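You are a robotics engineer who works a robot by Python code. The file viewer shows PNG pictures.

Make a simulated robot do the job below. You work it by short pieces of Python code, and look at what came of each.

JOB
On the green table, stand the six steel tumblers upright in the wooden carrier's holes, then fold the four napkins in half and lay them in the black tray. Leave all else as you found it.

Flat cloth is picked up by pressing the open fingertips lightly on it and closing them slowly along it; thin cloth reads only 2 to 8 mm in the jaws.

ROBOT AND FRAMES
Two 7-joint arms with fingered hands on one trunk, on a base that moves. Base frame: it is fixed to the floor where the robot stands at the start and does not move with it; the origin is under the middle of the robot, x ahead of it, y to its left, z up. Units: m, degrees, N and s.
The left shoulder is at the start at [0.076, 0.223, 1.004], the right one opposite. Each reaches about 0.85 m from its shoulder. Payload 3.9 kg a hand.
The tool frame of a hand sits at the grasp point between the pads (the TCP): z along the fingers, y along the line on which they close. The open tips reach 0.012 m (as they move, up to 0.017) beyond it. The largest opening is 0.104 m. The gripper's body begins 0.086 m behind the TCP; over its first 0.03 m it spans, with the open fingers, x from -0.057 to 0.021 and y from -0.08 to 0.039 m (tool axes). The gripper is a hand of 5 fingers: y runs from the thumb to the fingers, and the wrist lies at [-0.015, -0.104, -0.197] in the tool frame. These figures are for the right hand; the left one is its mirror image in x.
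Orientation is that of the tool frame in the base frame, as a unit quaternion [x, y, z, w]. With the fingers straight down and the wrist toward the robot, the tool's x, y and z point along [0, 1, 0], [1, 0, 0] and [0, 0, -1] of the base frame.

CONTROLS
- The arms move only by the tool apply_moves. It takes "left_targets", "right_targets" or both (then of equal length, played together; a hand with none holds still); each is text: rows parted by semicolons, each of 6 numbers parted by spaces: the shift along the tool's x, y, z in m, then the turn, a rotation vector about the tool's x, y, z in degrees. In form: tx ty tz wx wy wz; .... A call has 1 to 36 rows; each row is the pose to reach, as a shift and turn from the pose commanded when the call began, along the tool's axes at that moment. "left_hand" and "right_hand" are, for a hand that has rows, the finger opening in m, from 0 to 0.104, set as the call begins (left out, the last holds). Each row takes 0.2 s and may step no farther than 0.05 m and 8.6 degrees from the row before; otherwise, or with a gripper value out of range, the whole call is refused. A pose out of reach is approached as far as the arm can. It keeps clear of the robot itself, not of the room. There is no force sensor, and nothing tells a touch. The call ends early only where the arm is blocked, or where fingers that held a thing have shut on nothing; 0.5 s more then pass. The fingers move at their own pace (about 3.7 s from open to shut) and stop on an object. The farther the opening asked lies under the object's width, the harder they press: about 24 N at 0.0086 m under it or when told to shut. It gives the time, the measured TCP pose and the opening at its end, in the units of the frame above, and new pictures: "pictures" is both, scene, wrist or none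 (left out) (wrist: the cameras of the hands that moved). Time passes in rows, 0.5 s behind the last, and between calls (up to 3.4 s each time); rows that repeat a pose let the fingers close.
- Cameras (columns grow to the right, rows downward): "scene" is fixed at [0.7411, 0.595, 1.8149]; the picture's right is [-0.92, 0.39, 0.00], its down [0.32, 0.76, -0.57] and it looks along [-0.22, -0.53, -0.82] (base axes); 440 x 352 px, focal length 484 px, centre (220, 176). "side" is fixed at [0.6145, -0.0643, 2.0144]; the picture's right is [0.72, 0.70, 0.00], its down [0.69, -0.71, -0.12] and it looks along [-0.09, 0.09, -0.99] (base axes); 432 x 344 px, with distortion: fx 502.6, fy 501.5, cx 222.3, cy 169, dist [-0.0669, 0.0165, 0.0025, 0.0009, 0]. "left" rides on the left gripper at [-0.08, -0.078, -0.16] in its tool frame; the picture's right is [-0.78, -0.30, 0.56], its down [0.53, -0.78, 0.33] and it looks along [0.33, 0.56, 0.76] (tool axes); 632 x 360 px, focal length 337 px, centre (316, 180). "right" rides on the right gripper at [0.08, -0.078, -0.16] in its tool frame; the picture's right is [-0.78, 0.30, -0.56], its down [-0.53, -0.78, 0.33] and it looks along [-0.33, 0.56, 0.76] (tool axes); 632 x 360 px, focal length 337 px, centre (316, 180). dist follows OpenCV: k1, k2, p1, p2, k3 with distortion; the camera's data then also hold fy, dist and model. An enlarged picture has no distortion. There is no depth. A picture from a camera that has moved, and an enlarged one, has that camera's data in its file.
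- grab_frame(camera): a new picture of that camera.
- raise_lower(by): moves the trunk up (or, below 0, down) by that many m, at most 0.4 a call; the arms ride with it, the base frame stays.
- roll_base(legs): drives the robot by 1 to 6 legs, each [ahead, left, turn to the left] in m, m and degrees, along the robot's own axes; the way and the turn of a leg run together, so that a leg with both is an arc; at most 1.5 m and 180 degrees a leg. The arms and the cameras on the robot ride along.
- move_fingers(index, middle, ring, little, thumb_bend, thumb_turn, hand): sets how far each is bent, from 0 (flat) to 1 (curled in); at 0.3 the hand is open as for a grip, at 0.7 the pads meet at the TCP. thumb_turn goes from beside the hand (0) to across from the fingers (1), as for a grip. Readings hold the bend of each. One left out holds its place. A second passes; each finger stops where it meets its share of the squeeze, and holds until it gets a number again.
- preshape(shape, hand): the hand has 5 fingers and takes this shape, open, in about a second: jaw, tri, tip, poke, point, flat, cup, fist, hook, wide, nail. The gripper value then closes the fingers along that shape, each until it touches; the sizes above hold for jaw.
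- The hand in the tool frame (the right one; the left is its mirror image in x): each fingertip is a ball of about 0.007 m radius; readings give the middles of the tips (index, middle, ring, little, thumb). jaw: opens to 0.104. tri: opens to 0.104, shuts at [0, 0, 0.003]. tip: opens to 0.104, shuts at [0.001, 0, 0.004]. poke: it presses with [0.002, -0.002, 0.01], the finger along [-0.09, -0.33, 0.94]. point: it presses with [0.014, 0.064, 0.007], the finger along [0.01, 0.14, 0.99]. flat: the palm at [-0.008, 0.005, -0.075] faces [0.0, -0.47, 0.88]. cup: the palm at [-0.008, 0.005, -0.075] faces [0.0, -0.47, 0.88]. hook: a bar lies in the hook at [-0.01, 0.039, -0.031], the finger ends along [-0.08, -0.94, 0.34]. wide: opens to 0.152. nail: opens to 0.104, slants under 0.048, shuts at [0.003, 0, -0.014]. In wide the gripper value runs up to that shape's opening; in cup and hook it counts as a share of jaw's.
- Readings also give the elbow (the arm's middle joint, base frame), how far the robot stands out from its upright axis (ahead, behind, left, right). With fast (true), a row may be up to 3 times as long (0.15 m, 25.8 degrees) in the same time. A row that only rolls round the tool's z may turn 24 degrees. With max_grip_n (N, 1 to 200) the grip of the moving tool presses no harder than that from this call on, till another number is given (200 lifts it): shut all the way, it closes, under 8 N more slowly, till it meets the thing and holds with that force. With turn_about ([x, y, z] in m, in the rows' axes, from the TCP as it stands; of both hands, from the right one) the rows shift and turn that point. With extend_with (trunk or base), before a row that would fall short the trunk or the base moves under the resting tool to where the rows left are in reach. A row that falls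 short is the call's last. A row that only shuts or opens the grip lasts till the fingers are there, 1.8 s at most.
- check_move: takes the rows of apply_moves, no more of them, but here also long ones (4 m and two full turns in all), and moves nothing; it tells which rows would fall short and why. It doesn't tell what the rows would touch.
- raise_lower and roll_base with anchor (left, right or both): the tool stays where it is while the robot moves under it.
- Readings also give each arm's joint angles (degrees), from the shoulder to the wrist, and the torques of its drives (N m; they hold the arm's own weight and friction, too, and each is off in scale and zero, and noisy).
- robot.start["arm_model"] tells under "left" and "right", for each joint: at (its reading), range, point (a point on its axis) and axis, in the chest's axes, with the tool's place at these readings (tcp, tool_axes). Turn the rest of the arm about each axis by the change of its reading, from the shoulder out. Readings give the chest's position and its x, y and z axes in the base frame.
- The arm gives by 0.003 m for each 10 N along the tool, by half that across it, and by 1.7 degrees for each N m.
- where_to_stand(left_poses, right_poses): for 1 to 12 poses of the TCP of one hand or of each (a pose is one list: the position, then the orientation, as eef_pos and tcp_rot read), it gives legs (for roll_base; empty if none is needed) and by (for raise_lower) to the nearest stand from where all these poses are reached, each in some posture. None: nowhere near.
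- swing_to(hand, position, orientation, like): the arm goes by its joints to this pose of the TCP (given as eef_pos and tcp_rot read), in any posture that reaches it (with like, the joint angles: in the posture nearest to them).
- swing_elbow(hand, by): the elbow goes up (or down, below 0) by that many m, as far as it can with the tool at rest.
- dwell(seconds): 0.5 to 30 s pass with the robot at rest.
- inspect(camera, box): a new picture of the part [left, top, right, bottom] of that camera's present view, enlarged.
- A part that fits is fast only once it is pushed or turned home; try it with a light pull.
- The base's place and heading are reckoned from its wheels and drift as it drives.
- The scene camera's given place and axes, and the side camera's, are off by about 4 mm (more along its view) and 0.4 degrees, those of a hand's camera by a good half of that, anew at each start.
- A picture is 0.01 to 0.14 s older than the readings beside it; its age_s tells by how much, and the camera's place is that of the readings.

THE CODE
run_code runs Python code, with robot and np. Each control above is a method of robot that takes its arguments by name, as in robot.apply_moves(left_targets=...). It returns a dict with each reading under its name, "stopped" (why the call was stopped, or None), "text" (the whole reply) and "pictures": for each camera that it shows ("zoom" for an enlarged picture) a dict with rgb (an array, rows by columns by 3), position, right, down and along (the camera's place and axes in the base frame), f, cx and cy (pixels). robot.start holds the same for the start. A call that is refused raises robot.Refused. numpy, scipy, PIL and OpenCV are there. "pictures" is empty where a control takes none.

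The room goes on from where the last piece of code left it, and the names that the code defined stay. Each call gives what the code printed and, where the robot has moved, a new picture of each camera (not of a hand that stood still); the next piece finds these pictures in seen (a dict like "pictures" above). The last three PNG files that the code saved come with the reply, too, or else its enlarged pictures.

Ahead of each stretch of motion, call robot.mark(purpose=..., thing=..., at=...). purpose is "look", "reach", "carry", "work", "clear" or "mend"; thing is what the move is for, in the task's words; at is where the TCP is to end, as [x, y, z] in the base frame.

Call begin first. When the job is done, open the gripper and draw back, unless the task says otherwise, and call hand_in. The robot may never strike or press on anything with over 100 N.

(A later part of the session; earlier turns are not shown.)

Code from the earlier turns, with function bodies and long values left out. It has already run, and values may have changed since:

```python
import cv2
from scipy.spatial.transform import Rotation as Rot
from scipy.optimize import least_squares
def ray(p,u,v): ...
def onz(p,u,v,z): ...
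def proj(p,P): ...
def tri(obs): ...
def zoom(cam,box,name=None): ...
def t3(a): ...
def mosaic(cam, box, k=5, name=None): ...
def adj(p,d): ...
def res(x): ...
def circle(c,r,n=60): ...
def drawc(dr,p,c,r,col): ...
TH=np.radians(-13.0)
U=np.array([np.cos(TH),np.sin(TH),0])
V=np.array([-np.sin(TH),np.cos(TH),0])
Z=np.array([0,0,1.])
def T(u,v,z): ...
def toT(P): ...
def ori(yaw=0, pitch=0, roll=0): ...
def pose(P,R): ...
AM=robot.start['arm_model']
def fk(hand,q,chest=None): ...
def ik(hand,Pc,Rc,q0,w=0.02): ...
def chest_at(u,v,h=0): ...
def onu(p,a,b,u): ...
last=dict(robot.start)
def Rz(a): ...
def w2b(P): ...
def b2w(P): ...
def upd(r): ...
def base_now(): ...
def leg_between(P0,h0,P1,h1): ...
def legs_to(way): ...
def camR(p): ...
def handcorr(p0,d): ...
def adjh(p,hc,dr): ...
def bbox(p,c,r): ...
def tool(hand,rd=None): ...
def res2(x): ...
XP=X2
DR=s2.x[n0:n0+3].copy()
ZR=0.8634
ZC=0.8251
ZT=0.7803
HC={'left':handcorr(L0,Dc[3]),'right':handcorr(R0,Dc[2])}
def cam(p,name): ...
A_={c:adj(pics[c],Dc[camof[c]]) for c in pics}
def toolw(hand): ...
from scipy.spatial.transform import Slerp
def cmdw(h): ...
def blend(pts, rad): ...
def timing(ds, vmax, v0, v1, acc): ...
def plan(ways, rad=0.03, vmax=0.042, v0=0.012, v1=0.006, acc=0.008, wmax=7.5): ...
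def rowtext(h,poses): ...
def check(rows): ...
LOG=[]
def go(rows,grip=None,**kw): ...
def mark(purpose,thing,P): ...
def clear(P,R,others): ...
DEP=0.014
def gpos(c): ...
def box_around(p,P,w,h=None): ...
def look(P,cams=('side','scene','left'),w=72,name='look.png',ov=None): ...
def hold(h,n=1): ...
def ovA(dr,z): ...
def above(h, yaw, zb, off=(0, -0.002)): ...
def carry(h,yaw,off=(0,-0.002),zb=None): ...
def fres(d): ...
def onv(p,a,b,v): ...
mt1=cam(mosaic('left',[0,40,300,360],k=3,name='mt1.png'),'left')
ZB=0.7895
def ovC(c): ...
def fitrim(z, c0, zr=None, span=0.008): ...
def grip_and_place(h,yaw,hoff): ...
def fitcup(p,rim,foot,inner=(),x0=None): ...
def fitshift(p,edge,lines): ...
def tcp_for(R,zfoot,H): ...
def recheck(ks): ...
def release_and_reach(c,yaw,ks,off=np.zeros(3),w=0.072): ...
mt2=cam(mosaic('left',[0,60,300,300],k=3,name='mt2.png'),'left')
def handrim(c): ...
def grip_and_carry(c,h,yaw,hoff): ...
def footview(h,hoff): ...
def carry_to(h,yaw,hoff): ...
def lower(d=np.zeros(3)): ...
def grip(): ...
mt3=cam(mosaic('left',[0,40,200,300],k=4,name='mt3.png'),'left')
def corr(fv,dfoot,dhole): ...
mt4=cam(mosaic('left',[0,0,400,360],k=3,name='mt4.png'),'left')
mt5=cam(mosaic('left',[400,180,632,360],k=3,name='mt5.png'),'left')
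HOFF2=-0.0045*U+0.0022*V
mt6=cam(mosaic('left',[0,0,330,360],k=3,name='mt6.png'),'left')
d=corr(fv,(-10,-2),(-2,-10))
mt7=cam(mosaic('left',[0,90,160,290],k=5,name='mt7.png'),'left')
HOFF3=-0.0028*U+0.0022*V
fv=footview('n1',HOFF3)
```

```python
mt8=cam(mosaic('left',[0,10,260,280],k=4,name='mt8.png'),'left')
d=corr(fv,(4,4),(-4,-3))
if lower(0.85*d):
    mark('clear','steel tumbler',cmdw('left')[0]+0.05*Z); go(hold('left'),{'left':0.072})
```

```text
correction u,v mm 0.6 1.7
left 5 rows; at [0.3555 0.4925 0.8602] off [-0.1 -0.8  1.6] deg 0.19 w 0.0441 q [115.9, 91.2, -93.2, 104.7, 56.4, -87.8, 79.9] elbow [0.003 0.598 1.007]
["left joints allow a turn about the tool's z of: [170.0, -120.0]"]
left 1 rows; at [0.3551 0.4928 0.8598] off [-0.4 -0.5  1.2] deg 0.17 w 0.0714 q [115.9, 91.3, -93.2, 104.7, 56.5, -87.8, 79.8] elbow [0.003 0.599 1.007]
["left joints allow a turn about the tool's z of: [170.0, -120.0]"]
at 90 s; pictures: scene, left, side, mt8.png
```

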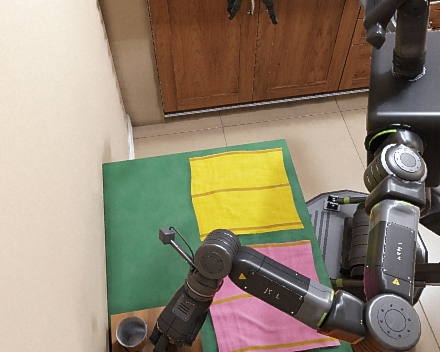

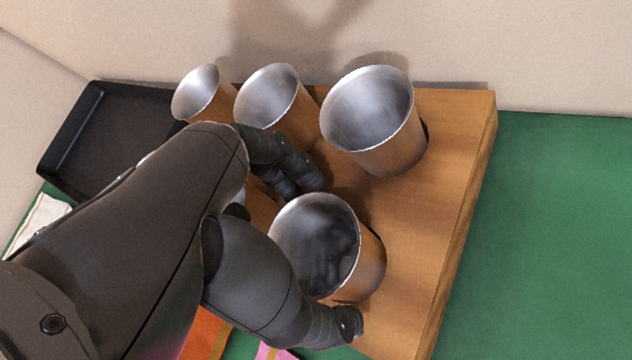

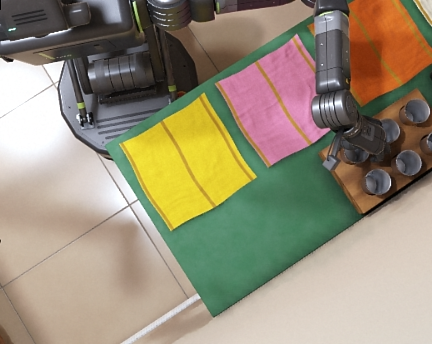

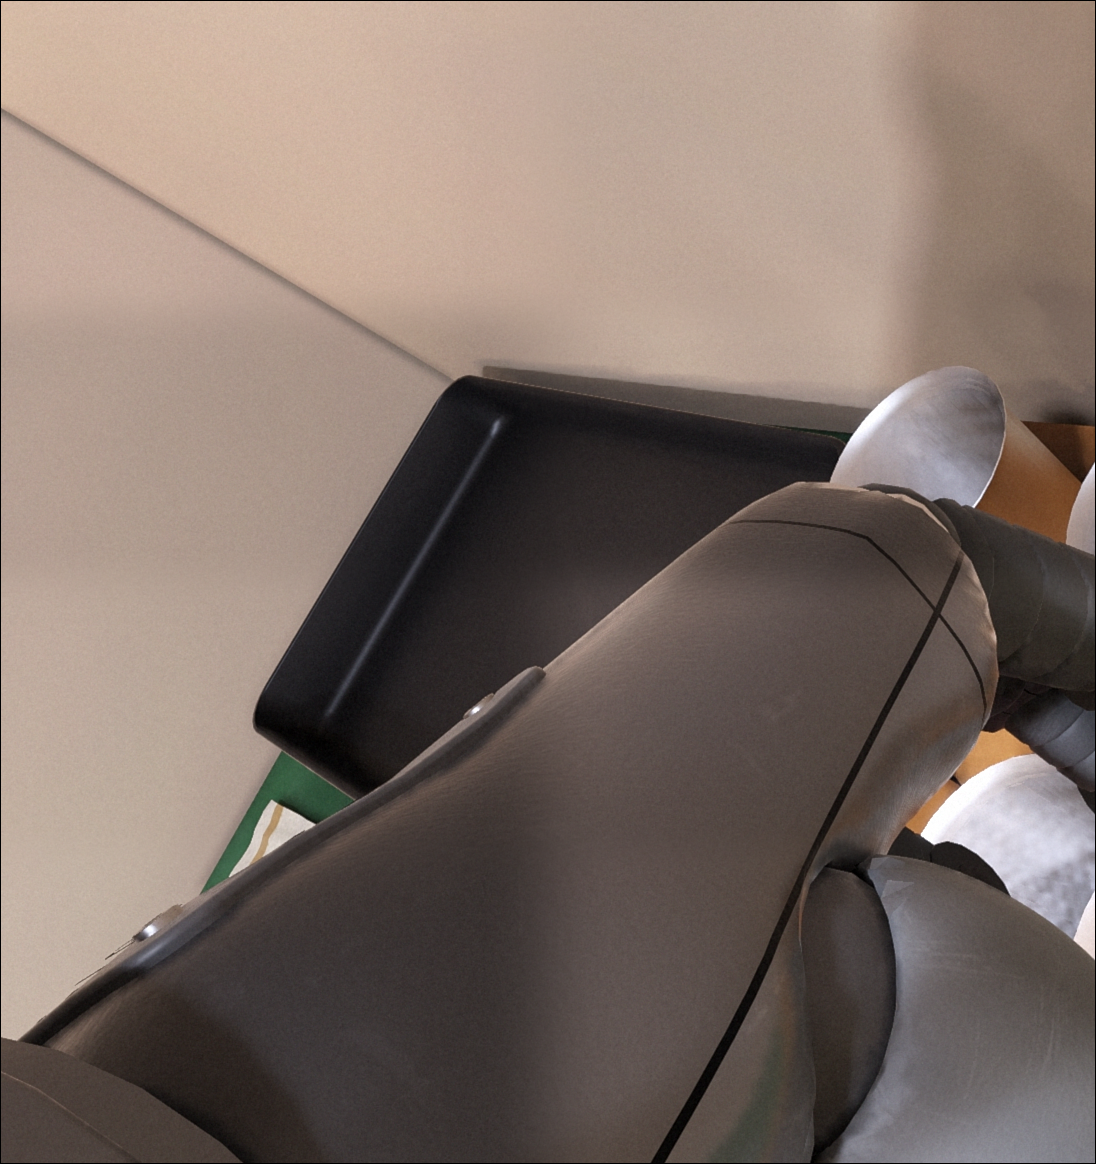

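```python
E={'left':[(mt8,(440,395)),(mt8,(350,545)),(mt8,(262,697)),(mt4,(472,313)),(mt4,(350,530)),(mt6,(398,298)),(mt6,(255,543)),(mt1,(305,360)),(mt1,(165,595)),(mt2,(105,190)),(mt2,(0,323)),(mt3,(125,168)),(mt3,(0,341)),(mt7,(112,268)),(mt7,(0,463))],
'far':[(mt8,(490,378)),(mt8,(830,436)),(mt4,(520,293)),(mt4,(900,354)),(mt6,(440,285)),(mt6,(740,332)),(mt2,(160,176)),(mt2,(490,304)),(A_['L2'],(215,295)),(A_['L2'],(410,173)),(mt7,(160,237)),(mt7,(385,227))],
'near':[(mt8,(270,740)),(mt8,(352,796)),(mt7,(0,752)),(mt7,(120,812)),(mt3,(3,520)),(mt3,(35,580))],
'right':[(mt4,(935,405)),(mt4,(900,472)),(mt4,(800,690)),(mt7,(470,335)),(mt7,(403,475)),(mt3,(188,402)),(mt3,(72,570))]}
for z in (0.81,0.82,0.83):
    print(z)
    for k,L in E.items(): print(' ',k,np.round([toT(onz(p,*uv,z))[1 if k in('left','right') else 0] for p,uv in L],3))
print('white far left',toT(onz(mt8,271,799,0.785)),'table left edge',toT(onz(mt8,282,752,ZT)),toT(onz(mt8,203,890,ZT)))
print('white far right',toT(onz(mt3,64,612,.785)),'orange far left',toT(onz(mt3,80,627,.785)))
print('corner',[toT(onu(p,*uv,0.507)) for p,uv in [(mt8,(0,108)),(mt8,(450,379)),(mt4,(35,5)),(mt4,(475,297)),(mt6,(0,37))]])
print('floor line',[toT(onz(p,*uv,0.786))[1].round(3) for p,uv in [(mt8,(497,425)),(mt8,(330,712)),(mt4,(520,335)),(mt7,(190,295))]])
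print('shelf',[toT(onv(mt5,420,350,v)) for v in (0,0.02,0.04)], toT(onu(mt5,420,350,0.5)))
```

```text
0.81
  left [1.128 1.131 1.131 1.121 1.125 1.123 1.13  1.125 1.13  1.128 1.132 1.146 1.156 1.139 1.143]
  far [0.494 0.483 0.493 0.482 0.493 0.483 0.492 0.481 0.5   0.491 0.496 0.488]
  near [0.301 0.297 0.297 0.293 0.292 0.289]
  right [0.787 0.79  0.792 0.801 0.801 0.81  0.814]
0.82
  left [1.099 1.103 1.102 1.1   1.103 1.098 1.105 1.099 1.104 1.098 1.102 1.094 1.103 1.097 1.101]
  far [0.488 0.477 0.487 0.477 0.488 0.477 0.489 0.479 0.486 0.477 0.488 0.48 ]
  near [0.303 0.299 0.299 0.294 0.3   0.297]
  right [0.778 0.781 0.784 0.775 0.775 0.773 0.777]
0.83
  left [1.071 1.074 1.074 1.078 1.082 1.073 1.08  1.073 1.078 1.069 1.073 1.042 1.05  1.055 1.058]
  far [0.483 0.472 0.482 0.472 0.482 0.472 0.486 0.476 0.471 0.463 0.48  0.472]
  near [0.305 0.301 0.3   0.296 0.308 0.305]
  right [0.77  0.772 0.775 0.749 0.749 0.737 0.741]
white far left [0.2732 1.1308 0.785 ] table left edge [0.2935 1.159  0.7803] [0.2201 1.1592 0.7803]
white far right [0.2717 0.8802 0.785 ] orange far left [0.274  0.8498 0.785 ]
corner [array([0.507 , 1.2048, 0.9833]), array([0.507 , 1.2072, 0.7815]), array([0.507 , 1.2019, 1.0068]), array([0.507 , 1.2043, 0.7741]), array([0.507 , 1.2069, 1.0005])]
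floor line [np.float64(1.114), np.float64(1.119), np.float64(1.11), np.float64(1.128)]
shelf [array([ 0.4652, -0.    ,  0.6971]), array([0.4892, 0.02  , 0.4873]), array([0.5131, 0.04  , 0.2775])] [0.5    0.0291 0.3923]
at 90 s; pictures: none, as the robot has not moved
```

```python
def fkJ(hand,q):
    m=AM[hand]; R=np.eye(3); t=np.zeros(3); pts=[]; axs=[]
    for i in range(7):
        p=np.array(m['point'][i]); a=np.array(m['axis'][i]); a=a/np.linalg.norm(a)
        pts.append(R@p+t); axs.append(R@a); Ri=cv2.Rodrigues(a*np.radians(q[i]-m['at'][i]))[0]
        t=t+R@(p-Ri@p); R=R@Ri
    P=R@np.array(m['tcp'])+t; Rt=R@np.array(m['tool_axes']).T; pts=np.array(pts); axs=np.array(axs)
    return P,Rt,pts,np.r_[np.cross(axs,P-pts).T,axs.T]
def track(hand,q,poses,c0,Cm,W=np.ones(7),sub=2):
    q=np.array(q,float); out=[]; P,R,_,_=fkJ(hand,q); prev=(Cm@P+c0,Cm@R)
    for Pw_,Rw_ in poses:
        dR=cv2.Rodrigues(Rw_@prev[1].T)[0].ravel()
        for t in np.arange(1,sub+1)/sub:
            Pc=Cm.T@(prev[0]+(Pw_-prev[0])*t-c0); Rc=Cm.T@cv2.Rodrigues(dR*t)[0]@prev[1]
            for it in range(2):
                P,R,pts,J=fkJ(hand,q); e=np.r_[Pc-P,cv2.Rodrigues(Rc@R.T)[0].ravel()]
                Jw=J*W; q+=np.degrees(W*(Jw.T@np.linalg.solve(Jw@Jw.T+1e-5*np.eye(6),e)))
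        prev=(Pw_,Rw_); out.append((q.copy(),fkJ(hand,q)[2]@Cm.T+c0))
    return out
def chestw(rd=None):
    rd=rd or last; Cm=np.array(rd['chest axes']).T; u_,_,v_=np.linalg.svd(Cm)
    return b2w(rd['chest position']),Rz(DR[2])@u_@v_
for i in range(1,len(LOG)):
    rows,rd=LOG[i]
    if len(rows['left'])<10: continue
    o=track('left',LOG[i-1][1]['left_joint angles'],rows['left'],*chestw(rd))
    print(i,len(rows['left']),np.round(o[-1][0]-rd['left_joint angles'],1),np.round(toT(o[-1][1][3])-toT(b2w(rd['left_elbow'])),3))
```

```text
2 22 [-3.5 -0.3  4.3 -0.2 -1.1 -0.2 -0.2] [ 0.003  0.001 -0.004]
5 19 [-0.6 -0.1  0.5 -0.4 -0.5  0.2 -0.5] [ 0.001 -0.001 -0.003]
7 24 [-4.2 -0.1  4.1 -0.7 -0.3  0.1 -0.6] [ 0.     0.    -0.003]
11 18 [-0.1 -0.4 -0.4 -0.6 -0.1  0.4 -0. ] [ 0.001 -0.001 -0.   ]
14 15 [ 0.3 -0.1 -0.9 -0.1  0.1  0.7  0.2] [ 0.001  0.001 -0.001]
17 17 [-0.9 -0.3  0.8 -0.6 -1.1 -0.  -0.6] [ 0.001 -0.002 -0.004]
19 21 [ 2.4 -0.2 -2.3 -0.3 -0.2  0.2 -0.2] [ 0.001  0.001 -0.002]
22 24 [-2.1 -0.2  3.1 -0.7 -2.6 -0.9 -0.9] [ 0.001 -0.002 -0.01 ]
24 21 [ 3.3 -0.2 -3.4 -0.1 -0.4  0.2  0.2] [ 0.001  0.    -0.002]
27 14 [-3.9  0.   3.8 -0.4 -0.7  0.2 -0.6] [ 0.     0.001 -0.005]
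29 10 [ 4.5 -0.1 -5.  -0.2 -0.1  0.4  0.4] [ 0.     0.001 -0.001]
at 90 s; pictures: none, as the robot has not moved
```

```python
P0,R0_=cmdw('left'); P=T(0.27,0.29,0.925); R=ori(0,0,0)
rows=plan({'left':[(np.r_[P0[:2],0.925],R0_),(P,R)]},rad=[0.03],v0=0.010,v1=0.008)
o=track('left',last['left_joint angles'],rows['left'],*chestw()); print(np.round(o[-1][0]),np.abs([x[0][5] for x in o]).max())
t=check(rows); print(t)
if t.startswith('every'):
    mark('clear','steel tumbler',P); go(rows)
    mark('reach','yellow napkin',P)
    r=upd(robot.raise_lower(by=0.12,anchor='both')); print(r['text'])
```

```text
[123.  80. -86. 127.  72. -92.  65.] 97.1766068005533
every row is in reach
left 11 rows; at [0.2694 0.2897 0.9255] off [-0.7 -0.1  0.5] deg 0.17 w 0.0714 q [121.4, 80.8, -84.4, 127.0, 72.3, -92.2, 65.0] elbow [0.051 0.571 1.031]
["left joints allow a turn about the tool's z of: [220.0, -120.0]"]
time: 96.3
left_eef_pos: [0.5836, 0.1001, 0.9253]
left_tcp_rot: [0.787, 0.617, -0.001, 0.001]
left_gripper_width: 0.0714
left_shape: tri
left_bend: [0.43, 0.42, 0.95, 0.96, 0.42, 0.99]
left_fingertips: [[-0.0086, 0.0432, 0.0043], [0.0084, 0.0431, 0.0038], [0.0245, -0.0069, -0.0546], [0.0353, -0.0096, -0.0616], [-0.0002, -0.0441, 0.0028]]
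left_joint angles: [101.8, 77.5, -101.1, 122.6, 54.2, -73.1, 73.7]
left_joint torques: [11.64, -0.9, 7.99, 1.74, -0.36, -0.25, -0.09]
left_elbow: [0.417, 0.435, 1.144]
right_eef_pos: [0.2446, -0.3745, 0.9965]
right_tcp_rot: [0.89, 0.456, 0.0, -0.001]
right_gripper_width: 0.1036
right_shape: jaw
right_bend: [0.3, 0.3, 0.3, 0.3, 0.3, 0.97]
right_fingertips: [[0.0056, 0.0577, 0.0033], [-0.0115, 0.0593, 0.0039], [-0.0282, 0.0595, -0.0003], [-0.0428, 0.0565, -0.0192], [-0.0003, -0.0592, 0.0026]]
right_joint angles: [101.9, 60.8, -86.9, 125.6, -114.7, 80.3, -113.4]
right_joint torques: [12.18, -0.97, 6.39, -0.01, -0.78, -0.26, -0.04]
right_elbow: [-0.121, -0.457, 1.161]
trunk travel left (down, up): [-0.256, 0.135]
robot x, y, heading: [0.004, 0.0702, -35.7]
stands out: [0.53, 0.39, 0.61, 0.56]
chest position: [-0.0024, 0.0736, 1.1379]
chest axes: [[0.8091, -0.5834, -0.0709], [0.5849, 0.8111, -0.0005], [0.0578, -0.0411, 0.9975]]
at 96 s; pictures: scene, left, side
```

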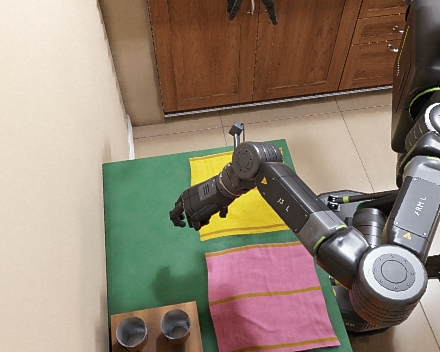

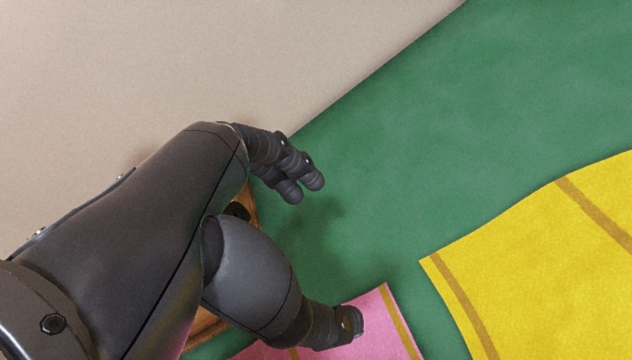

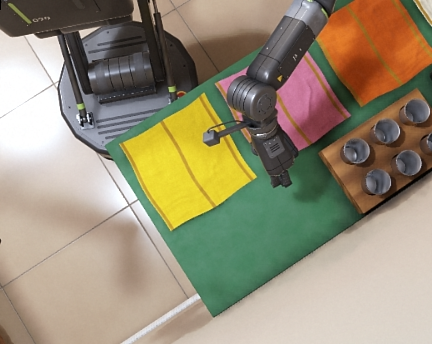

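```python
cmd={h:tool(h) for h in ('left','right')}
mr3=cam(mosaic('right',[0,0,140,200],k=4,name='mr3.png'),'right')
Pb,hb=base_now(); c0,Cm=chestw(); CPr=Rz(-hb)@(c0-Pb); CMr=Rz(-hb)@Cm; print(CPr,CMr)
def chest_at(u,v,h=0):
    Rb=Rz(TH+np.radians(h)); return T(u,v,0)+Rb@CPr, Rb@CMr
def ikd(hand,P,R,c0,Cm,q0,swiv):
    # posture whose elbow is swung out from straight down by swiv degrees
    rg=np.array(AM[hand]['range']); sg=1 if hand=='left' else -1
    def f(q):
        Pq,Rq,pts,_=fkJ(hand,q); W=pts@Cm.T+c0; a=W[5]-W[1]; a/=np.linalg.norm(a); e=W[3]-W[1]; e-=a*(e@a)
        out=np.cross(Z,a)*sg; out/=np.linalg.norm(out); dn=np.cross(out,a)*sg; dn*=-np.sign(dn[2])
        return np.r_[(Cm@Pq+c0-P)*1000,np.degrees(cv2.Rodrigues(Cm@Rq@R.T)[0].ravel())*3,(np.degrees(np.arctan2(e@out,e@dn))-swiv)*0.3]
    s_=least_squares(f,np.clip(q0,rg[:,0]+3.1,rg[:,1]-3.1),bounds=(rg[:,0]+3,rg[:,1]-3))
    return s_.x,np.linalg.norm(s_.fun[:6]),fkJ(hand,s_.x)[2]@Cm.T+c0
for (bu,bv,h) in [(-0.275,0.70,10),(-0.275,0.76,5),(-0.275,0.8,0)]:
    c0_,Cm_=chest_at(bu,bv,h); print('stand',bu,bv,h)
    for n,u,vl,vr,z,pt in [('far',0.44,1.025,0.845,0.90,15),('near',0.355,1.025,0.845,0.80,15),('white',0.148,1.07,0.90,0.79,0),('white up',0.148,1.03,0.86,0.94,10),('orange',0.148,0.81,0.63,0.79,0)]:
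        q,e,W=ikd('left',T(u,vl,z),ori(0,pt,-8),c0_,Cm_,np.array([40,20,-20,90,0,-80,0.]),10)
        q2,e2,W2=ikd('right',T(u,vr,z),ori(0,pt,10),c0_,Cm_,np.array(last['right_joint angles']),70)
        print('  %-9s'%n,np.round(q),round(e,1),np.round(toT(W[3]),2),np.round(toT(W[5]),3),'|',np.round(q2),round(e2,1),np.round(toT(W2[3]),2))
```

```text
[-0.0072 -0.001   1.1379] [[ 0.9975  0.0016  0.0709]
 [-0.0017  1.      0.0004]
 [-0.0709 -0.0005  0.9975]]
stand -0.275 0.7 10
  far       [ 64.   7.  -7.  47.  27. -57. -11.] 0.0 [-0.    1.01  0.99] [0.289 1.067 1.06 ] | [  79.    0.  -74.   49. -154.   57. -109.] 0.0 [0.1  0.56 1.06]
  near      [ 41.   9.  -3.  71.  27. -57. -11.] 0.0 [-0.09  1.01  0.89] [0.204 1.067 0.96 ] | [  73.    7.  -91.   68. -161.   62.  -86.] 1.0 [0.1  0.52 1.02]
  white     [ 18.  13.  13. 107.  29. -90. -12.] 0.0 [-0.2   1.02  0.83] [0.044 1.112 0.983] | [  67.    1.  -89.   91. -155.   89.  -77.] 0.0 [0.08 0.55 0.98]
  white up  [  29.   16.   10.  124.   33. -104.    2.] 0.0 [-0.15  1.04  0.86] [0.012 1.072 1.112] | [  76.    5.  -79.  110. -154.  108.  -81.] 0.0 [0.1  0.53 1.04]
  orange    [ 17.   3. -28. 116.   3. -89.  24.] 0.0 [-0.19  0.95  0.82] [0.044 0.852 0.983] | [  45.   48.  -68.  129. -161.   82.  -93.] 0.0 [-0.01  0.28  0.96]
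stand -0.275 0.76 5
  far       [ 57.   8.  -7.  61.  21. -62.  -2.] 0.0 [0.   1.05 0.96] [0.289 1.067 1.06 ] | [  78.    3.  -74.   54. -152.   56. -113.] 0.0 [0.09 0.57 1.05]
  near      [ 35.   9.  -3.  81.  20. -60.  -2.] 0.0 [-0.08  1.05  0.87] [0.204 1.067 0.96 ] | [  73.   10.  -90.   73. -161.   59.  -90.] 1.2 [0.08 0.53 1.02]
  white     [ 12.  11.  12. 117.  25. -91.  -5.] 0.0 [-0.21  1.06  0.82] [0.044 1.112 0.983] | [  66.    6.  -89.   99. -156.   88.  -80.] 0.0 [0.06 0.55 0.98]
  white up  [  26.   14.    7.  133.   27. -107.    9.] 0.0 [-0.14  1.08  0.85] [0.012 1.072 1.112] | [  75.   10.  -78.  118. -153.  106.  -83.] 0.0 [0.09 0.53 1.03]
  orange    [ 18.   2. -33. 116.  -3. -91.  32.] 0.0 [-0.17  0.99  0.82] [0.044 0.852 0.983] | [  38.   52.  -59.  128. -157.   75. -104.] 0.0 [-0.08  0.3   0.96]
stand -0.275 0.8 0
  far       [ 53.   9.  -5.  70.  17. -65.   4.] 0.0 [0.01 1.07 0.94] [0.289 1.067 1.06 ] | [  79.    2.  -74.   52. -149.   53. -117.] 0.0 [0.07 0.58 1.05]
  near      [ 31.   9.  -2.  87.  16. -62.   4.] 0.0 [-0.08  1.07  0.86] [0.204 1.067 0.96 ] | [  71.   10.  -88.   73. -161.   56.  -95.] 1.1 [0.06 0.54 1.01]
  white     [  7.  10.  12. 123.  21. -91.   0.] 0.0 [-0.21  1.08  0.81] [0.044 1.112 0.983] | [  65.    8.  -89.  102. -156.   86.  -83.] 0.0 [0.04 0.55 0.98]
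  white up  [  23.   13.    6.  139.   22. -110.   13.] 0.0 [-0.12  1.1   0.84] [0.012 1.072 1.112] | [  75.   13.  -78.  120. -152.  103.  -87.] 0.0 [0.06 0.52 1.03]
  orange    [ 18.   2. -36. 116.  -7. -92.  38.] 0.0 [-0.15  1.02  0.82] [0.044 0.852 0.983] | [  38.   53.  -56.  125. -153.   70. -112.] 0.0 [-0.12  0.33  0.97]
at 96 s; pictures: mr3.png
```

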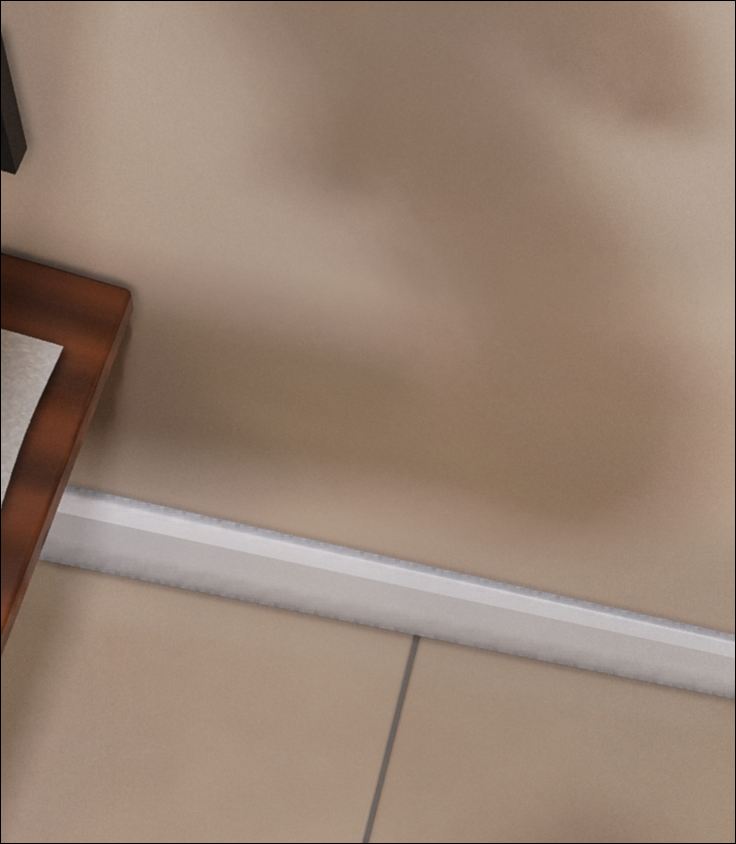

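```python
X,e=tri([(mr3,130,290),(mt5,420,350)]); print('shelf corner',toT(X),e)
def line(a,b,n):
    s_=Slerp([0,1],Rot.from_matrix([a[1],b[1]])); return [(a[0]+(b[0]-a[0])*t,s_(t).as_matrix()) for t in np.arange(1,n+1)/n]
def pair(u,vc,z,pitch=0,S=0.18,rl=9,rr=9):
    return {'left':(T(u,vc+S/2,z),ori(0,pitch,-rl)),'right':(T(u,vc-S/2,z),ori(0,pitch,rr))}
def simcycle(hand,q,stand,keys,verbose=True):
    c0_,Cm_=chest_at(*stand); P,R,_,_=fkJ(hand,q); prev=(Cm_@P+c0_,Cm_@R); rg=np.array(AM[hand]['range'])
    for n,k in keys:
        o=track(hand,q,line(prev,k[hand],10),c0_,Cm_,sub=1); q=o[-1][0]; prev=k[hand]
        Q=np.array([x[0] for x in o]); El=np.array([toT(x[1][3]) for x in o]); mg=np.minimum(Q-rg[:,0],rg[:,1]-Q).min(0)
        if verbose: print('  %-8s'%n,np.round(q),'margin J%d %.0f'%(mg.argmin()+1,mg.min()),'elbow',np.round(El[-1],2),'vmax %.3f'%El[:,1].max())
    return q
HB=8; BU=-0.278; BV=0.72
def turnsim(hand,q,a,b,n=10):
    Pw_,Rw_=toolw(hand)
    for t in np.arange(1,n+1)/n:
        c0_,Cm_=chest_at(*(np.array(a)+(np.array(b)-a)*t)); q=track(hand,q,[(Pw_,Rw_)],c0_,Cm_)[-1][0]
    return q
Pb,hb=base_now(); now=[*toT(Pb)[:2],np.degrees(hb-TH)]; print(now)
SY=(BU,0.13,HB)
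ql=turnsim('left',last['left_joint angles'],now,SY); c0_,Cm_=chest_at(*SY); print(np.round(ql),toT((fkJ('left',ql)[2]@Cm_.T+c0_)[3]))
tray=lambda: [('corner',pair(0.20,0.92,0.94,15)),('far',pair(0.445,0.935,0.93,15)),('near',pair(0.37,0.935,0.815,30)),('back',pair(0.27,0.935,0.90,20))]
for sw in (25,):
    q=ql
    for s_ in np.linspace(90,sw,8): q,e,W=ikd('left',*toolw('left'),c0_,Cm_,q,s_)
    print('swivel',sw,np.round(q),toT(W[3]))
    for hand,q in (('left',q),('right',np.array(last['right_joint angles']))):
        print(hand)
        q=simcycle(hand,q,SY,[('over',pair(0.148,0.152,0.85)),('pick',pair(0.148,0.152,0.79)),('lift',pair(0.16,0.152,0.94,10))])
        q=simcycle(hand,q,(BU,BV,HB),tray()+[('orange',pair(0.148,0.722,0.79)),('lift',pair(0.16,0.74,0.94,10))]+tray()+[('white',pair(0.148,0.985,0.79,0,0.17,0,18)),('lift',pair(0.16,0.95,0.94,10,0.17,0,18))]+tray()+[('pink',pair(0.148,0.436,0.79)),('lift',pair(0.16,0.45,0.94,10))])
```

```text
shelf corner [0.5038 0.0315 0.36  ] [0.0007, 0.0007]
[np.float64(-0.28607347214876083), np.float64(0.12293334236422591), np.float64(-21.931711770830976)]
[ 99.  32. -98.  97.  59. -66.  67.] [-0.0138  0.5479  1.1553]
swivel 25 [  51.    8.  -28.   97.   16. -100.   24.] [-0.0343  0.4223  0.9264]
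left
  over     [ 27.  10. -30. 122.  12. -99.  34.] margin J6 14 elbow [-0.14  0.42  0.84] vmax 0.423
  pick     [ 21.  12. -32. 117.   9. -88.  33.] margin J6 17 elbow [-0.18  0.43  0.83] vmax 0.428
  lift     [  35.    8.  -29.  129.   11. -105.   34.] margin J6 10 elbow [-0.1   0.42  0.87] vmax 0.428
  corner   [ 30.  26.  -4. 121.  34. -88.  16.] margin J6 12 elbow [-0.15  1.1   0.88] vmax 1.103
  far      [ 66.  11. -14.  50.  31. -59.  -4.] margin J4 29 elbow [0.01 1.04 1.  ] vmax 1.099
  near     [ 35.  16. -11.  76.  34. -38.  -7.] margin J2 35 elbow [-0.11  1.06  0.87] vmax 1.056
  back     [ 31.  23.  -6. 105.  31. -70.   8.] margin J4 39 elbow [-0.14  1.09  0.87] vmax 1.089
  orange   [ 18.   5. -30. 116.   4. -89.  28.] margin J6 26 elbow [-0.18  0.98  0.82] vmax 1.080
  lift     [  33.    2.  -26.  129.    6. -106.   27.] margin J6 9 elbow [-0.11  0.97  0.86] vmax 0.977
  corner   [ 30.  18.   1. 121.  30. -92.   9.] margin J6 10 elbow [-0.14  1.07  0.86] vmax 1.068
  far      [ 66.   9.  -8.  50.  27. -60.  -6.] margin J6 26 elbow [0.01 1.03 1.  ] vmax 1.066
  near     [ 34.  12.  -5.  76.  33. -40. -13.] margin J2 32 elbow [-0.11  1.03  0.87] vmax 1.035
  back     [ 30.  17.  -1. 105.  29. -73.   2.] margin J2 35 elbow [-0.14  1.06  0.86] vmax 1.059
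  white    [ 14.  24.   0. 113.  27. -84.   2.] margin J6 31 elbow [-0.22  1.09  0.85] vmax 1.089
  lift     [  29.   24.   -1.  127.   28. -101.   10.] margin J6 14 elbow [-0.15  1.09  0.87] vmax 1.095
  corner   [ 30.  19.   1. 121.  30. -91.  10.] margin J6 15 elbow [-0.14  1.07  0.86] vmax 1.092
  far      [ 66.   9.  -9.  50.  27. -60.  -6.] margin J6 26 elbow [0.01 1.03 1.  ] vmax 1.068
  near     [ 34.  12.  -5.  76.  33. -40. -12.] margin J2 32 elbow [-0.11  1.03  0.87] vmax 1.036
  back     [ 30.  17.  -1. 105.  29. -73.   3.] margin J2 35 elbow [-0.14  1.06  0.86] vmax 1.061
  pink     [ 22. -32. -48.  78. -27. -81.  45.] margin J2 -9 elbow [-0.16  0.77  0.88] vmax 1.036
  lift     [ 29. -37. -48.  91. -30. -93.  38.] margin J2 -14 elbow [-0.13  0.76  0.91] vmax 0.773
right
  over     [  81.   48.  -97.  132. -145.   80.  -78.] margin J4 12 elbow [ 0.04 -0.28  1.08] vmax -0.284
  pick     [  74.   46. -101.  127. -155.   75.  -76.] margin J5 9 elbow [ 0.04 -0.28  1.05] vmax -0.279
  lift     [  90.   49.  -92.  138. -143.   88.  -79.] margin J4 6 elbow [ 0.04 -0.29  1.12] vmax -0.280
  corner   [  90.   14.  -92.  111. -148.   94.  -74.] margin J4 8 elbow [0.11 0.49 1.11] vmax 0.488
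  far      [  89.    1.  -90.   47. -138.   54. -107.] margin J5 16 elbow [0.1  0.56 1.11] vmax 0.564
  near     [  76.    6. -102.   70. -177.   63.  -71.] margin J5 -13 elbow [0.09 0.53 1.03] vmax 0.555
  back     [  84.   12.  -94.   97. -159.   83.  -78.] margin J5 -11 elbow [0.11 0.5  1.08] vmax 0.523
  orange   [  74.   51. -101.  128. -156.   73.  -77.] margin J5 6 elbow [0.02 0.29 1.06] vmax 0.477
  lift     [  89.   49.  -91.  138. -143.   88.  -79.] margin J4 6 elbow [0.04 0.3  1.12] vmax 0.302
  corner   [  89.   14.  -92.  111. -148.   94.  -74.] margin J4 8 elbow [0.11 0.49 1.11] vmax 0.488
  far      [  89.    1.  -90.   47. -139.   54. -107.] margin J5 16 elbow [0.1  0.56 1.11] vmax 0.564
  near     [  76.    6. -101.   70. -177.   63.  -72.] margin J5 -13 elbow [0.09 0.53 1.03] vmax 0.555
  back     [  83.   12.  -94.   97. -159.   83.  -78.] margin J5 -11 elbow [0.11 0.5  1.07] vmax 0.522
  white    [  69.    7.  -94.   98. -155.   80.  -69.] margin J5 6 elbow [0.08 0.53 1.  ] vmax 0.525
  lift     [  83.   12.  -86.  114. -150.   94.  -71.] margin J5 9 elbow [0.11 0.5  1.07] vmax 0.522
  corner   [  86.   14.  -89.  111. -150.   96.  -77.] margin J5 14 elbow [0.11 0.49 1.09] vmax 0.498
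  far      [  88.    1.  -86.   47. -141.   55. -108.] margin J5 14 elbow [0.1  0.56 1.1 ] vmax 0.564
  near     [  73.    7.  -98.   70. -179.   63.  -74.] margin J5 -15 elbow [0.09 0.53 1.02] vmax 0.555
  back     [  81.   12.  -91.   97. -161.   84.  -81.] margin J5 -13 elbow [0.1  0.5  1.06] vmax 0.520
  pink     [  71.   96. -100.  117. -133.   27. -122.] margin J5 4 elbow [-0.18  0.18  1.14] vmax 0.447
  lift     [  79.  106.  -83.  129. -117.   39. -132.] margin J4 15 elbow [-0.24  0.18  1.16] vmax 0.176
at 96 s; pictures: none, as the robot has not moved
```

```python
BV=0.705; SY=(-0.288,0.13,HB)
lg=legs_to([SY]); print(lg)
mark('reach','yellow napkin',T(0.148,0.242,0.79))
r=upd(robot.roll_base(legs=lg,anchor='left')); cmd={h:tool(h) for h in ('left','right')}
print({k:last[k] for k in ('robot x, y, heading','left_joint angles','right_joint angles','left_eef_pos','right_eef_pos','chest position')})
Pb,hb=base_now(); now=[*toT(Pb)[:2],np.degrees(hb-TH)]; print(now)
c0_,Cm_=chestw()
for sw in (10,0):
    q=np.array(last['left_joint angles'])
    for s_ in np.linspace(90,sw,8): q,e,W=ikd('left',*toolw('left'),c0_,Cm_,q,s_)
    print('swivel',sw,np.round(q),toT(W[3]),last['left_elbow'])
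    q=simcycle('left',q,now,[('over',pair(0.148,0.152,0.85)),('pick',pair(0.148,0.152,0.79)),('lift',pair(0.16,0.152,0.94,10))])
    q=simcycle('left',q,(BU,BV,HB),tray()+[('white',pair(0.148,0.985,0.79,0,0.17,0,18)),('lift',pair(0.16,0.95,0.94,10,0.17,0,18))])
```

```text
[[-0.0028, 0.0069, 29.93]]
{'robot x, y, heading': [0.0045, 0.0749, -5.6], 'left_joint angles': [98.3, 30.7, -98.7, 94.8, 60.0, -64.6, 65.2], 'right_joint angles': [101.5, 60.9, -87.1, 125.7, -115.1, 80.0, -113.3], 'left_eef_pos': [0.5839, 0.1055, 0.9255], 'right_eef_pos': [0.4367, -0.1853, 0.9977], 'chest position': [-0.0042, 0.0753, 1.1415]}
[np.float64(-0.28670641990877443), np.float64(0.12761729124664273), np.float64(8.168288229169027)]
swivel 10 [  48.   -3.  -17.   94.    4. -101.   12.] [-0.0494  0.3672  0.9175] [0.358, 0.418, 1.159]
  over     [  22.   -3.  -20.  120.    3. -100.   18.] margin J6 13 elbow [-0.17  0.35  0.83] vmax 0.363
  pick     [ 16.  -1. -21. 116.   2. -89.  18.] margin J6 16 elbow [-0.2   0.35  0.82] vmax 0.354
  lift     [  30.   -5.  -20.  127.    2. -105.   18.] margin J6 10 elbow [-0.12  0.34  0.85] vmax 0.353
  corner   [ 30.  11.   8. 119.  27. -95.   0.] margin J6 10 elbow [-0.13  1.02  0.86] vmax 1.018
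  far      [ 66.   6.  -0.  48.  23. -61. -12.] margin J6 22 elbow [0.01 1.01 1.  ] vmax 1.018
  near     [ 34.   7.   4.  75.  34. -44. -23.] margin J2 30 elbow [-0.1   1.    0.87] vmax 1.007
  back     [ 31.  11.   7. 104.  27. -77.  -6.] margin J2 30 elbow [-0.13  1.02  0.86] vmax 1.015
  white    [ 15.  18.   8. 112.  24. -87.  -7.] margin J6 28 elbow [-0.21  1.04  0.83] vmax 1.041
  lift     [  29.   17.    6.  125.   25. -104.    1.] margin J6 11 elbow [-0.14  1.05  0.86] vmax 1.048
swivel 0 [  46.  -10.  -10.   94.   -4. -101.    4.] [-0.053   0.3298  0.9142] [0.358, 0.418, 1.159]
  over     [  19.  -11.  -15.  120.   -4. -100.    8.] margin J2 12 elbow [-0.17  0.3   0.83] vmax 0.324
  pick     [ 13.  -9. -15. 116.  -3. -89.   8.] margin J2 12 elbow [-0.21  0.3   0.82] vmax 0.304
  lift     [  28.  -13.  -15.  127.   -5. -105.    7.] margin J2 10 elbow [-0.13  0.29  0.85] vmax 0.303
  corner   [  32.    2.   14.  119.   21. -100.   -9.] margin J6 10 elbow [-0.11  0.97  0.86] vmax 0.971
  far      [ 66.   3.   8.  48.  16. -63. -16.] margin J6 18 elbow [0.02 0.99 1.  ] vmax 0.990
  near     [ 35.   1.  13.  75.  31. -47. -30.] margin J2 24 elbow [-0.09  0.97  0.87] vmax 0.987
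  back     [ 32.   3.  13. 104.  23. -81. -14.] margin J2 24 elbow [-0.11  0.97  0.86] vmax 0.974
  white    [ 17.   9.  14. 112.  18. -91. -16.] margin J6 24 elbow [-0.2   1.    0.82] vmax 0.996
  lift     [  31.    8.   11.  125.   18. -107.   -8.] margin J6 8 elbow [-0.12  1.    0.86] vmax 1.001
at 101 s; pictures: scene, right, left, side
```

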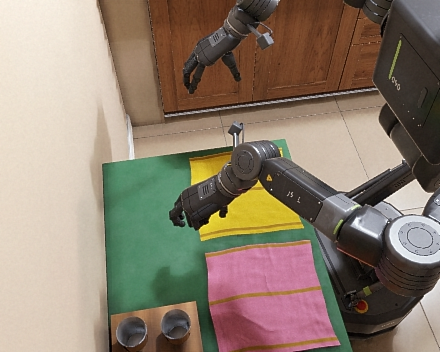

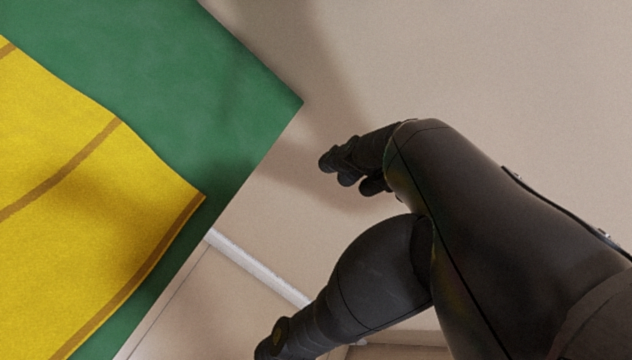

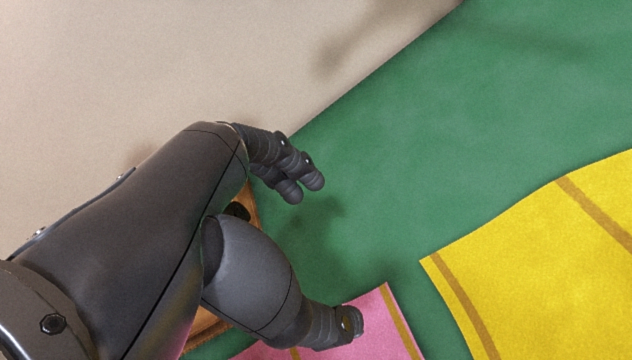

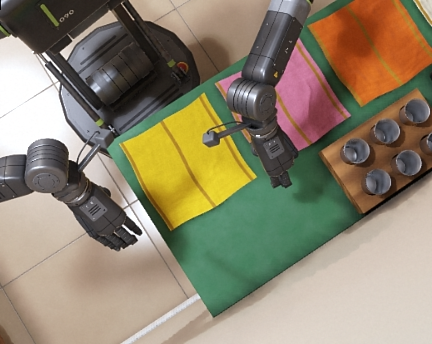

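```python
r=upd(robot.swing_elbow(hand='left',by=-0.24)); print(last['left_joint angles'],toT(b2w(last['left_elbow'])),last['left_eef_pos'],last['left_tcp_rot'],last['stands out'])
r=upd(robot.preshape(shape='jaw',hand='left')); cmd={h:tool(h) for h in ('left','right')}
print(last['left_joint angles'],last['left_gripper_width'],last['left_eef_pos'])
n1l=mosaic('left',[200,150,632,360],k=3,name='n1l.png')
n1r=mosaic('right',[0,0,340,360],k=3,name='n1r.png')
n1s=mosaic('side',[105,80,275,245],k=5,name='n1s.png')
```

```text
[49.0, 1.3, -21.3, 94.7, 8.9, -100.5, 16.2] [-0.0476  0.3891  0.922 ] [0.584, 0.1052, 0.9253] [0.784, 0.62, -0.001, -0.003] [0.65, 0.39, 0.28, 0.56]
[49.1, 1.3, -21.4, 94.7, 8.9, -100.5, 16.4] 0.0983 [0.584, 0.1047, 0.9256]
at 104 s; pictures: scene, left, side, n1l.png, n1r.png, n1s.png
```

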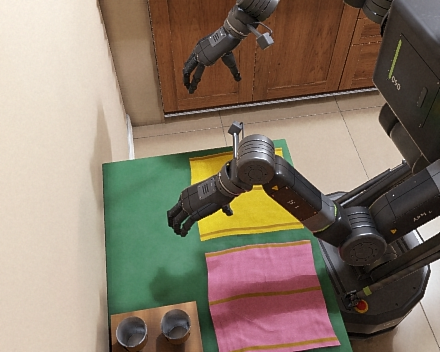

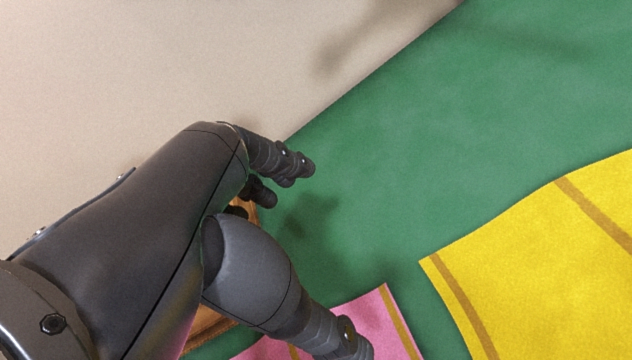

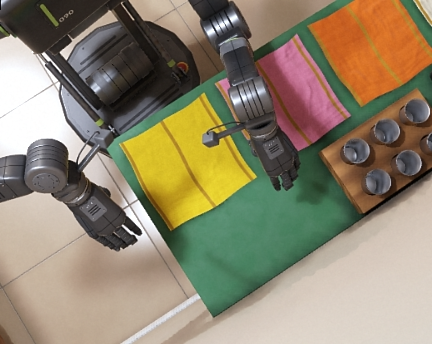

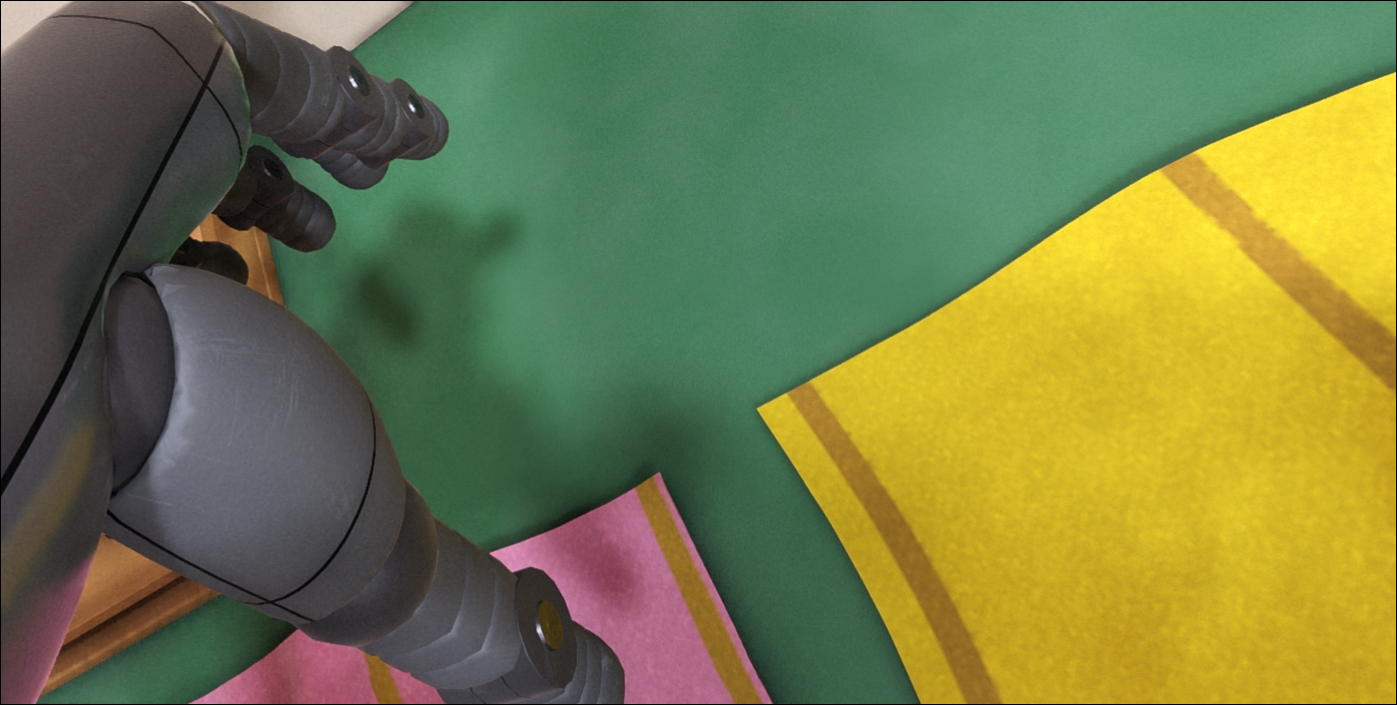

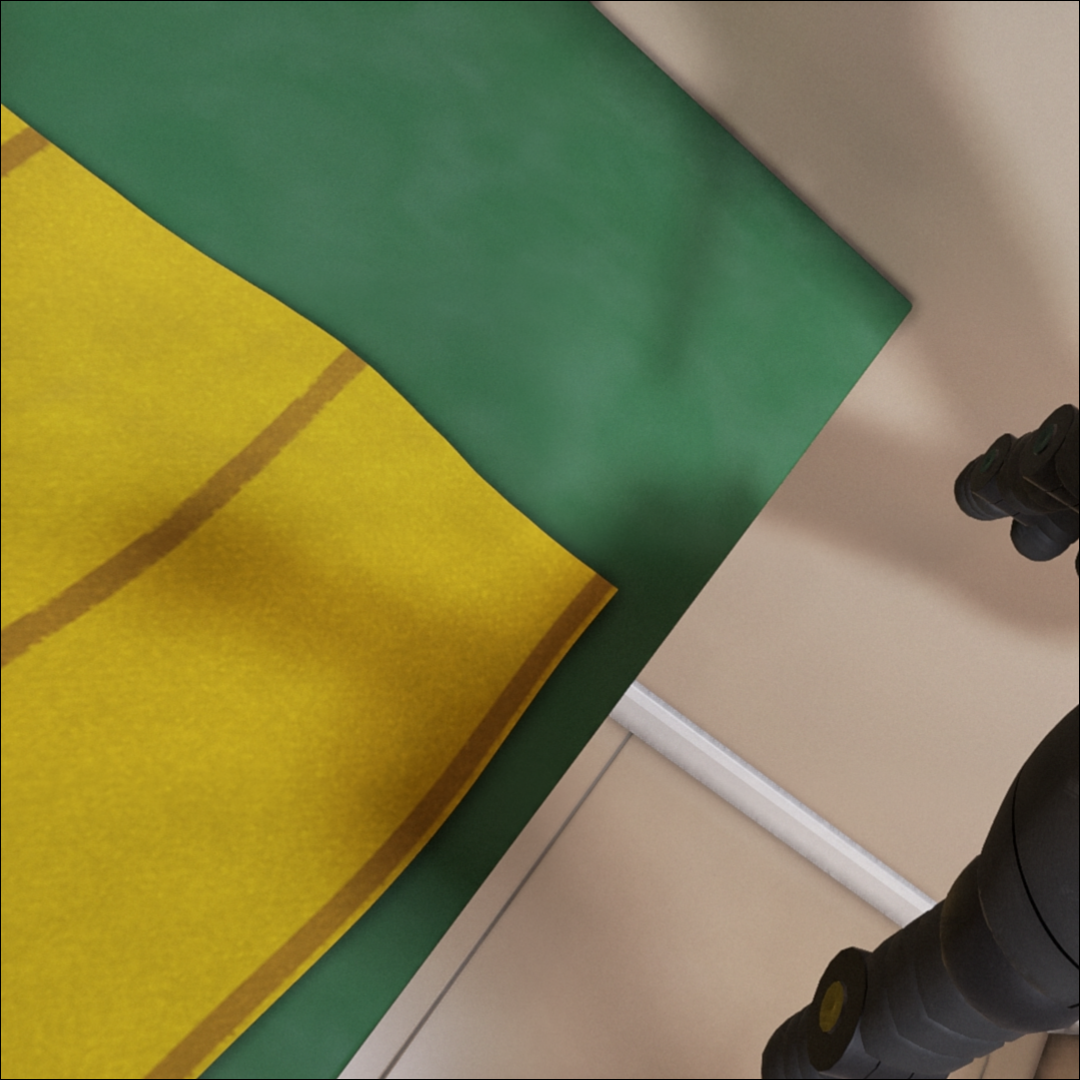

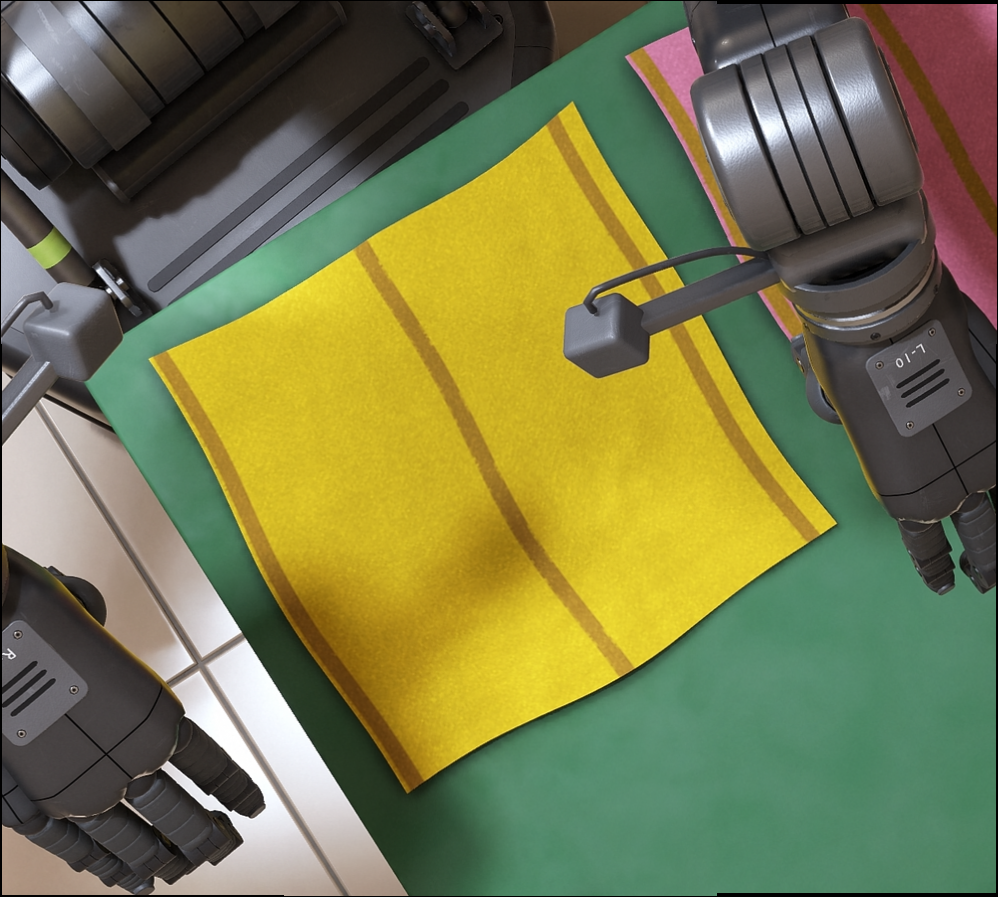

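```python
def fitdrift(obs,prior=None):
    # obs: (raw picture, hand, pixel, world point)
    d0=DR.copy()
    def f(d):
        r=[]
        for p,h,uv,X in obs: r+=list((onz(adjh(p,HC[h],d),*uv,X[2])-X)[:2]*1000)
        return np.r_[r,(d[2]-d0[2])/np.radians(1.0)]
    s_=least_squares(f,d0,x_scale=1e-3); print('drift',s_.x[:2],np.degrees(s_.x[2]),'res',np.round(s_.fun,1)); return s_.x
DR=fitdrift([(n1l,'left',(757,408),XP['yFL']),(n1l,'left',(660,472),XP['pFR']),(n1r,'right',(618,590),XP['yFR']),(n1r,'right',(914,305),XP['tFR'])])
Pb,hb=base_now(); print(toT(Pb),np.degrees(hb-TH))
s1=cam(n1s,'side'); Y={k:toT(onz(s1,*uv,0.7845)) for k,uv in {'NR':(148,358),'NL':(573,101),'FR':(408,793),'FL':(837,523)}.items()}; print(Y)
def napframe(N):
    c=np.mean([N[k][:2] for k in N],0); a=(N['NL']+N['FL']-N['NR']-N['FR'])[:2]; b=(N['FL']+N['FR']-N['NL']-N['NR'])[:2]
    return c,np.degrees((np.arctan2(-a[0],a[1])+np.arctan2(b[1],b[0]))/2)
cY,aY=napframe(Y); print(cY,aY)
def pairat(c,ang,z,pitch=0,S=0.18,rl=9,rr=9,yl=0,yr=0):
    a=np.radians(ang); d=np.array([-np.sin(a),np.cos(a)])*S/2
    return {'left':(T(*(np.array(c)+d),z),ori(ang+yl,pitch,-rl)),'right':(T(*(np.array(c)-d),z),ori(ang+yr,pitch,rr))}
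def ways(*ks): return {h:[k[h] for k in ks] for h in ('left','right')}
def predict(rows):
    for h in rows:
        o=track(h,last[h+'_joint angles'],rows[h],*chestw(),sub=1); rg=np.array(AM[h]['range']); Q=np.array([x[0] for x in o]); El=np.array([toT(x[1][3]) for x in o]); Wr=np.array([toT(x[1][5]) for x in o]); mg=np.minimum(Q-rg[:,0],rg[:,1]-Q).min(0)
        print(h,len(o),'rows, margin J%d %.0f'%(mg.argmin()+1,mg.min()),'elbow end',np.round(El[-1],2),'elbow vmax %.3f'%El[:,1].max(),'wrist vmax %.3f'%Wr[:,1].max())
    if len(rows)==2:
        cb={'left':np.array([-.0846,-.0842,-.1716]),'right':np.array([.0846,-.0842,-.1716])}
        print('cameras apart',round(min(np.linalg.norm(a[0]+a[1]@cb['left']-b[0]-b[1]@cb['right']) for a,b in zip(rows['left'],rows['right'])),3))
rows=plan(ways(pairat(cY,aY,0.85,2),pairat(cY,aY,0.800,2)),rad=0.03,v0=0.010,v1=0.005)
predict(rows); print(check(rows))
```

```text
drift [-0.0009 -0.0013] 0.32410091741718283 res [ 0.3  0.1  0.2 -0.3 -0.9 -0.3  0.5  0.5 -0.4]
[-0.2858  0.1249  0.    ] 7.724100917417183
{'NR': array([0.0207, 0.0313, 0.7845]), 'NL': array([0.0256, 0.2799, 0.7845]), 'FR': array([0.273 , 0.0249, 0.7845]), 'FL': array([0.2767, 0.2733, 0.7845])}
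[0.149  0.1524] -1.2374240479922136
left 9 rows, margin J6 15 elbow end [-0.2   0.38  0.83] elbow vmax 0.384 wrist vmax 0.301
right 9 rows, margin J5 7 elbow end [ 0.03 -0.28  1.06] elbow vmax -0.276 wrist vmax 0.019
cameras apart 0.067
every row is in reach
at 104 s; pictures: scene, side
```

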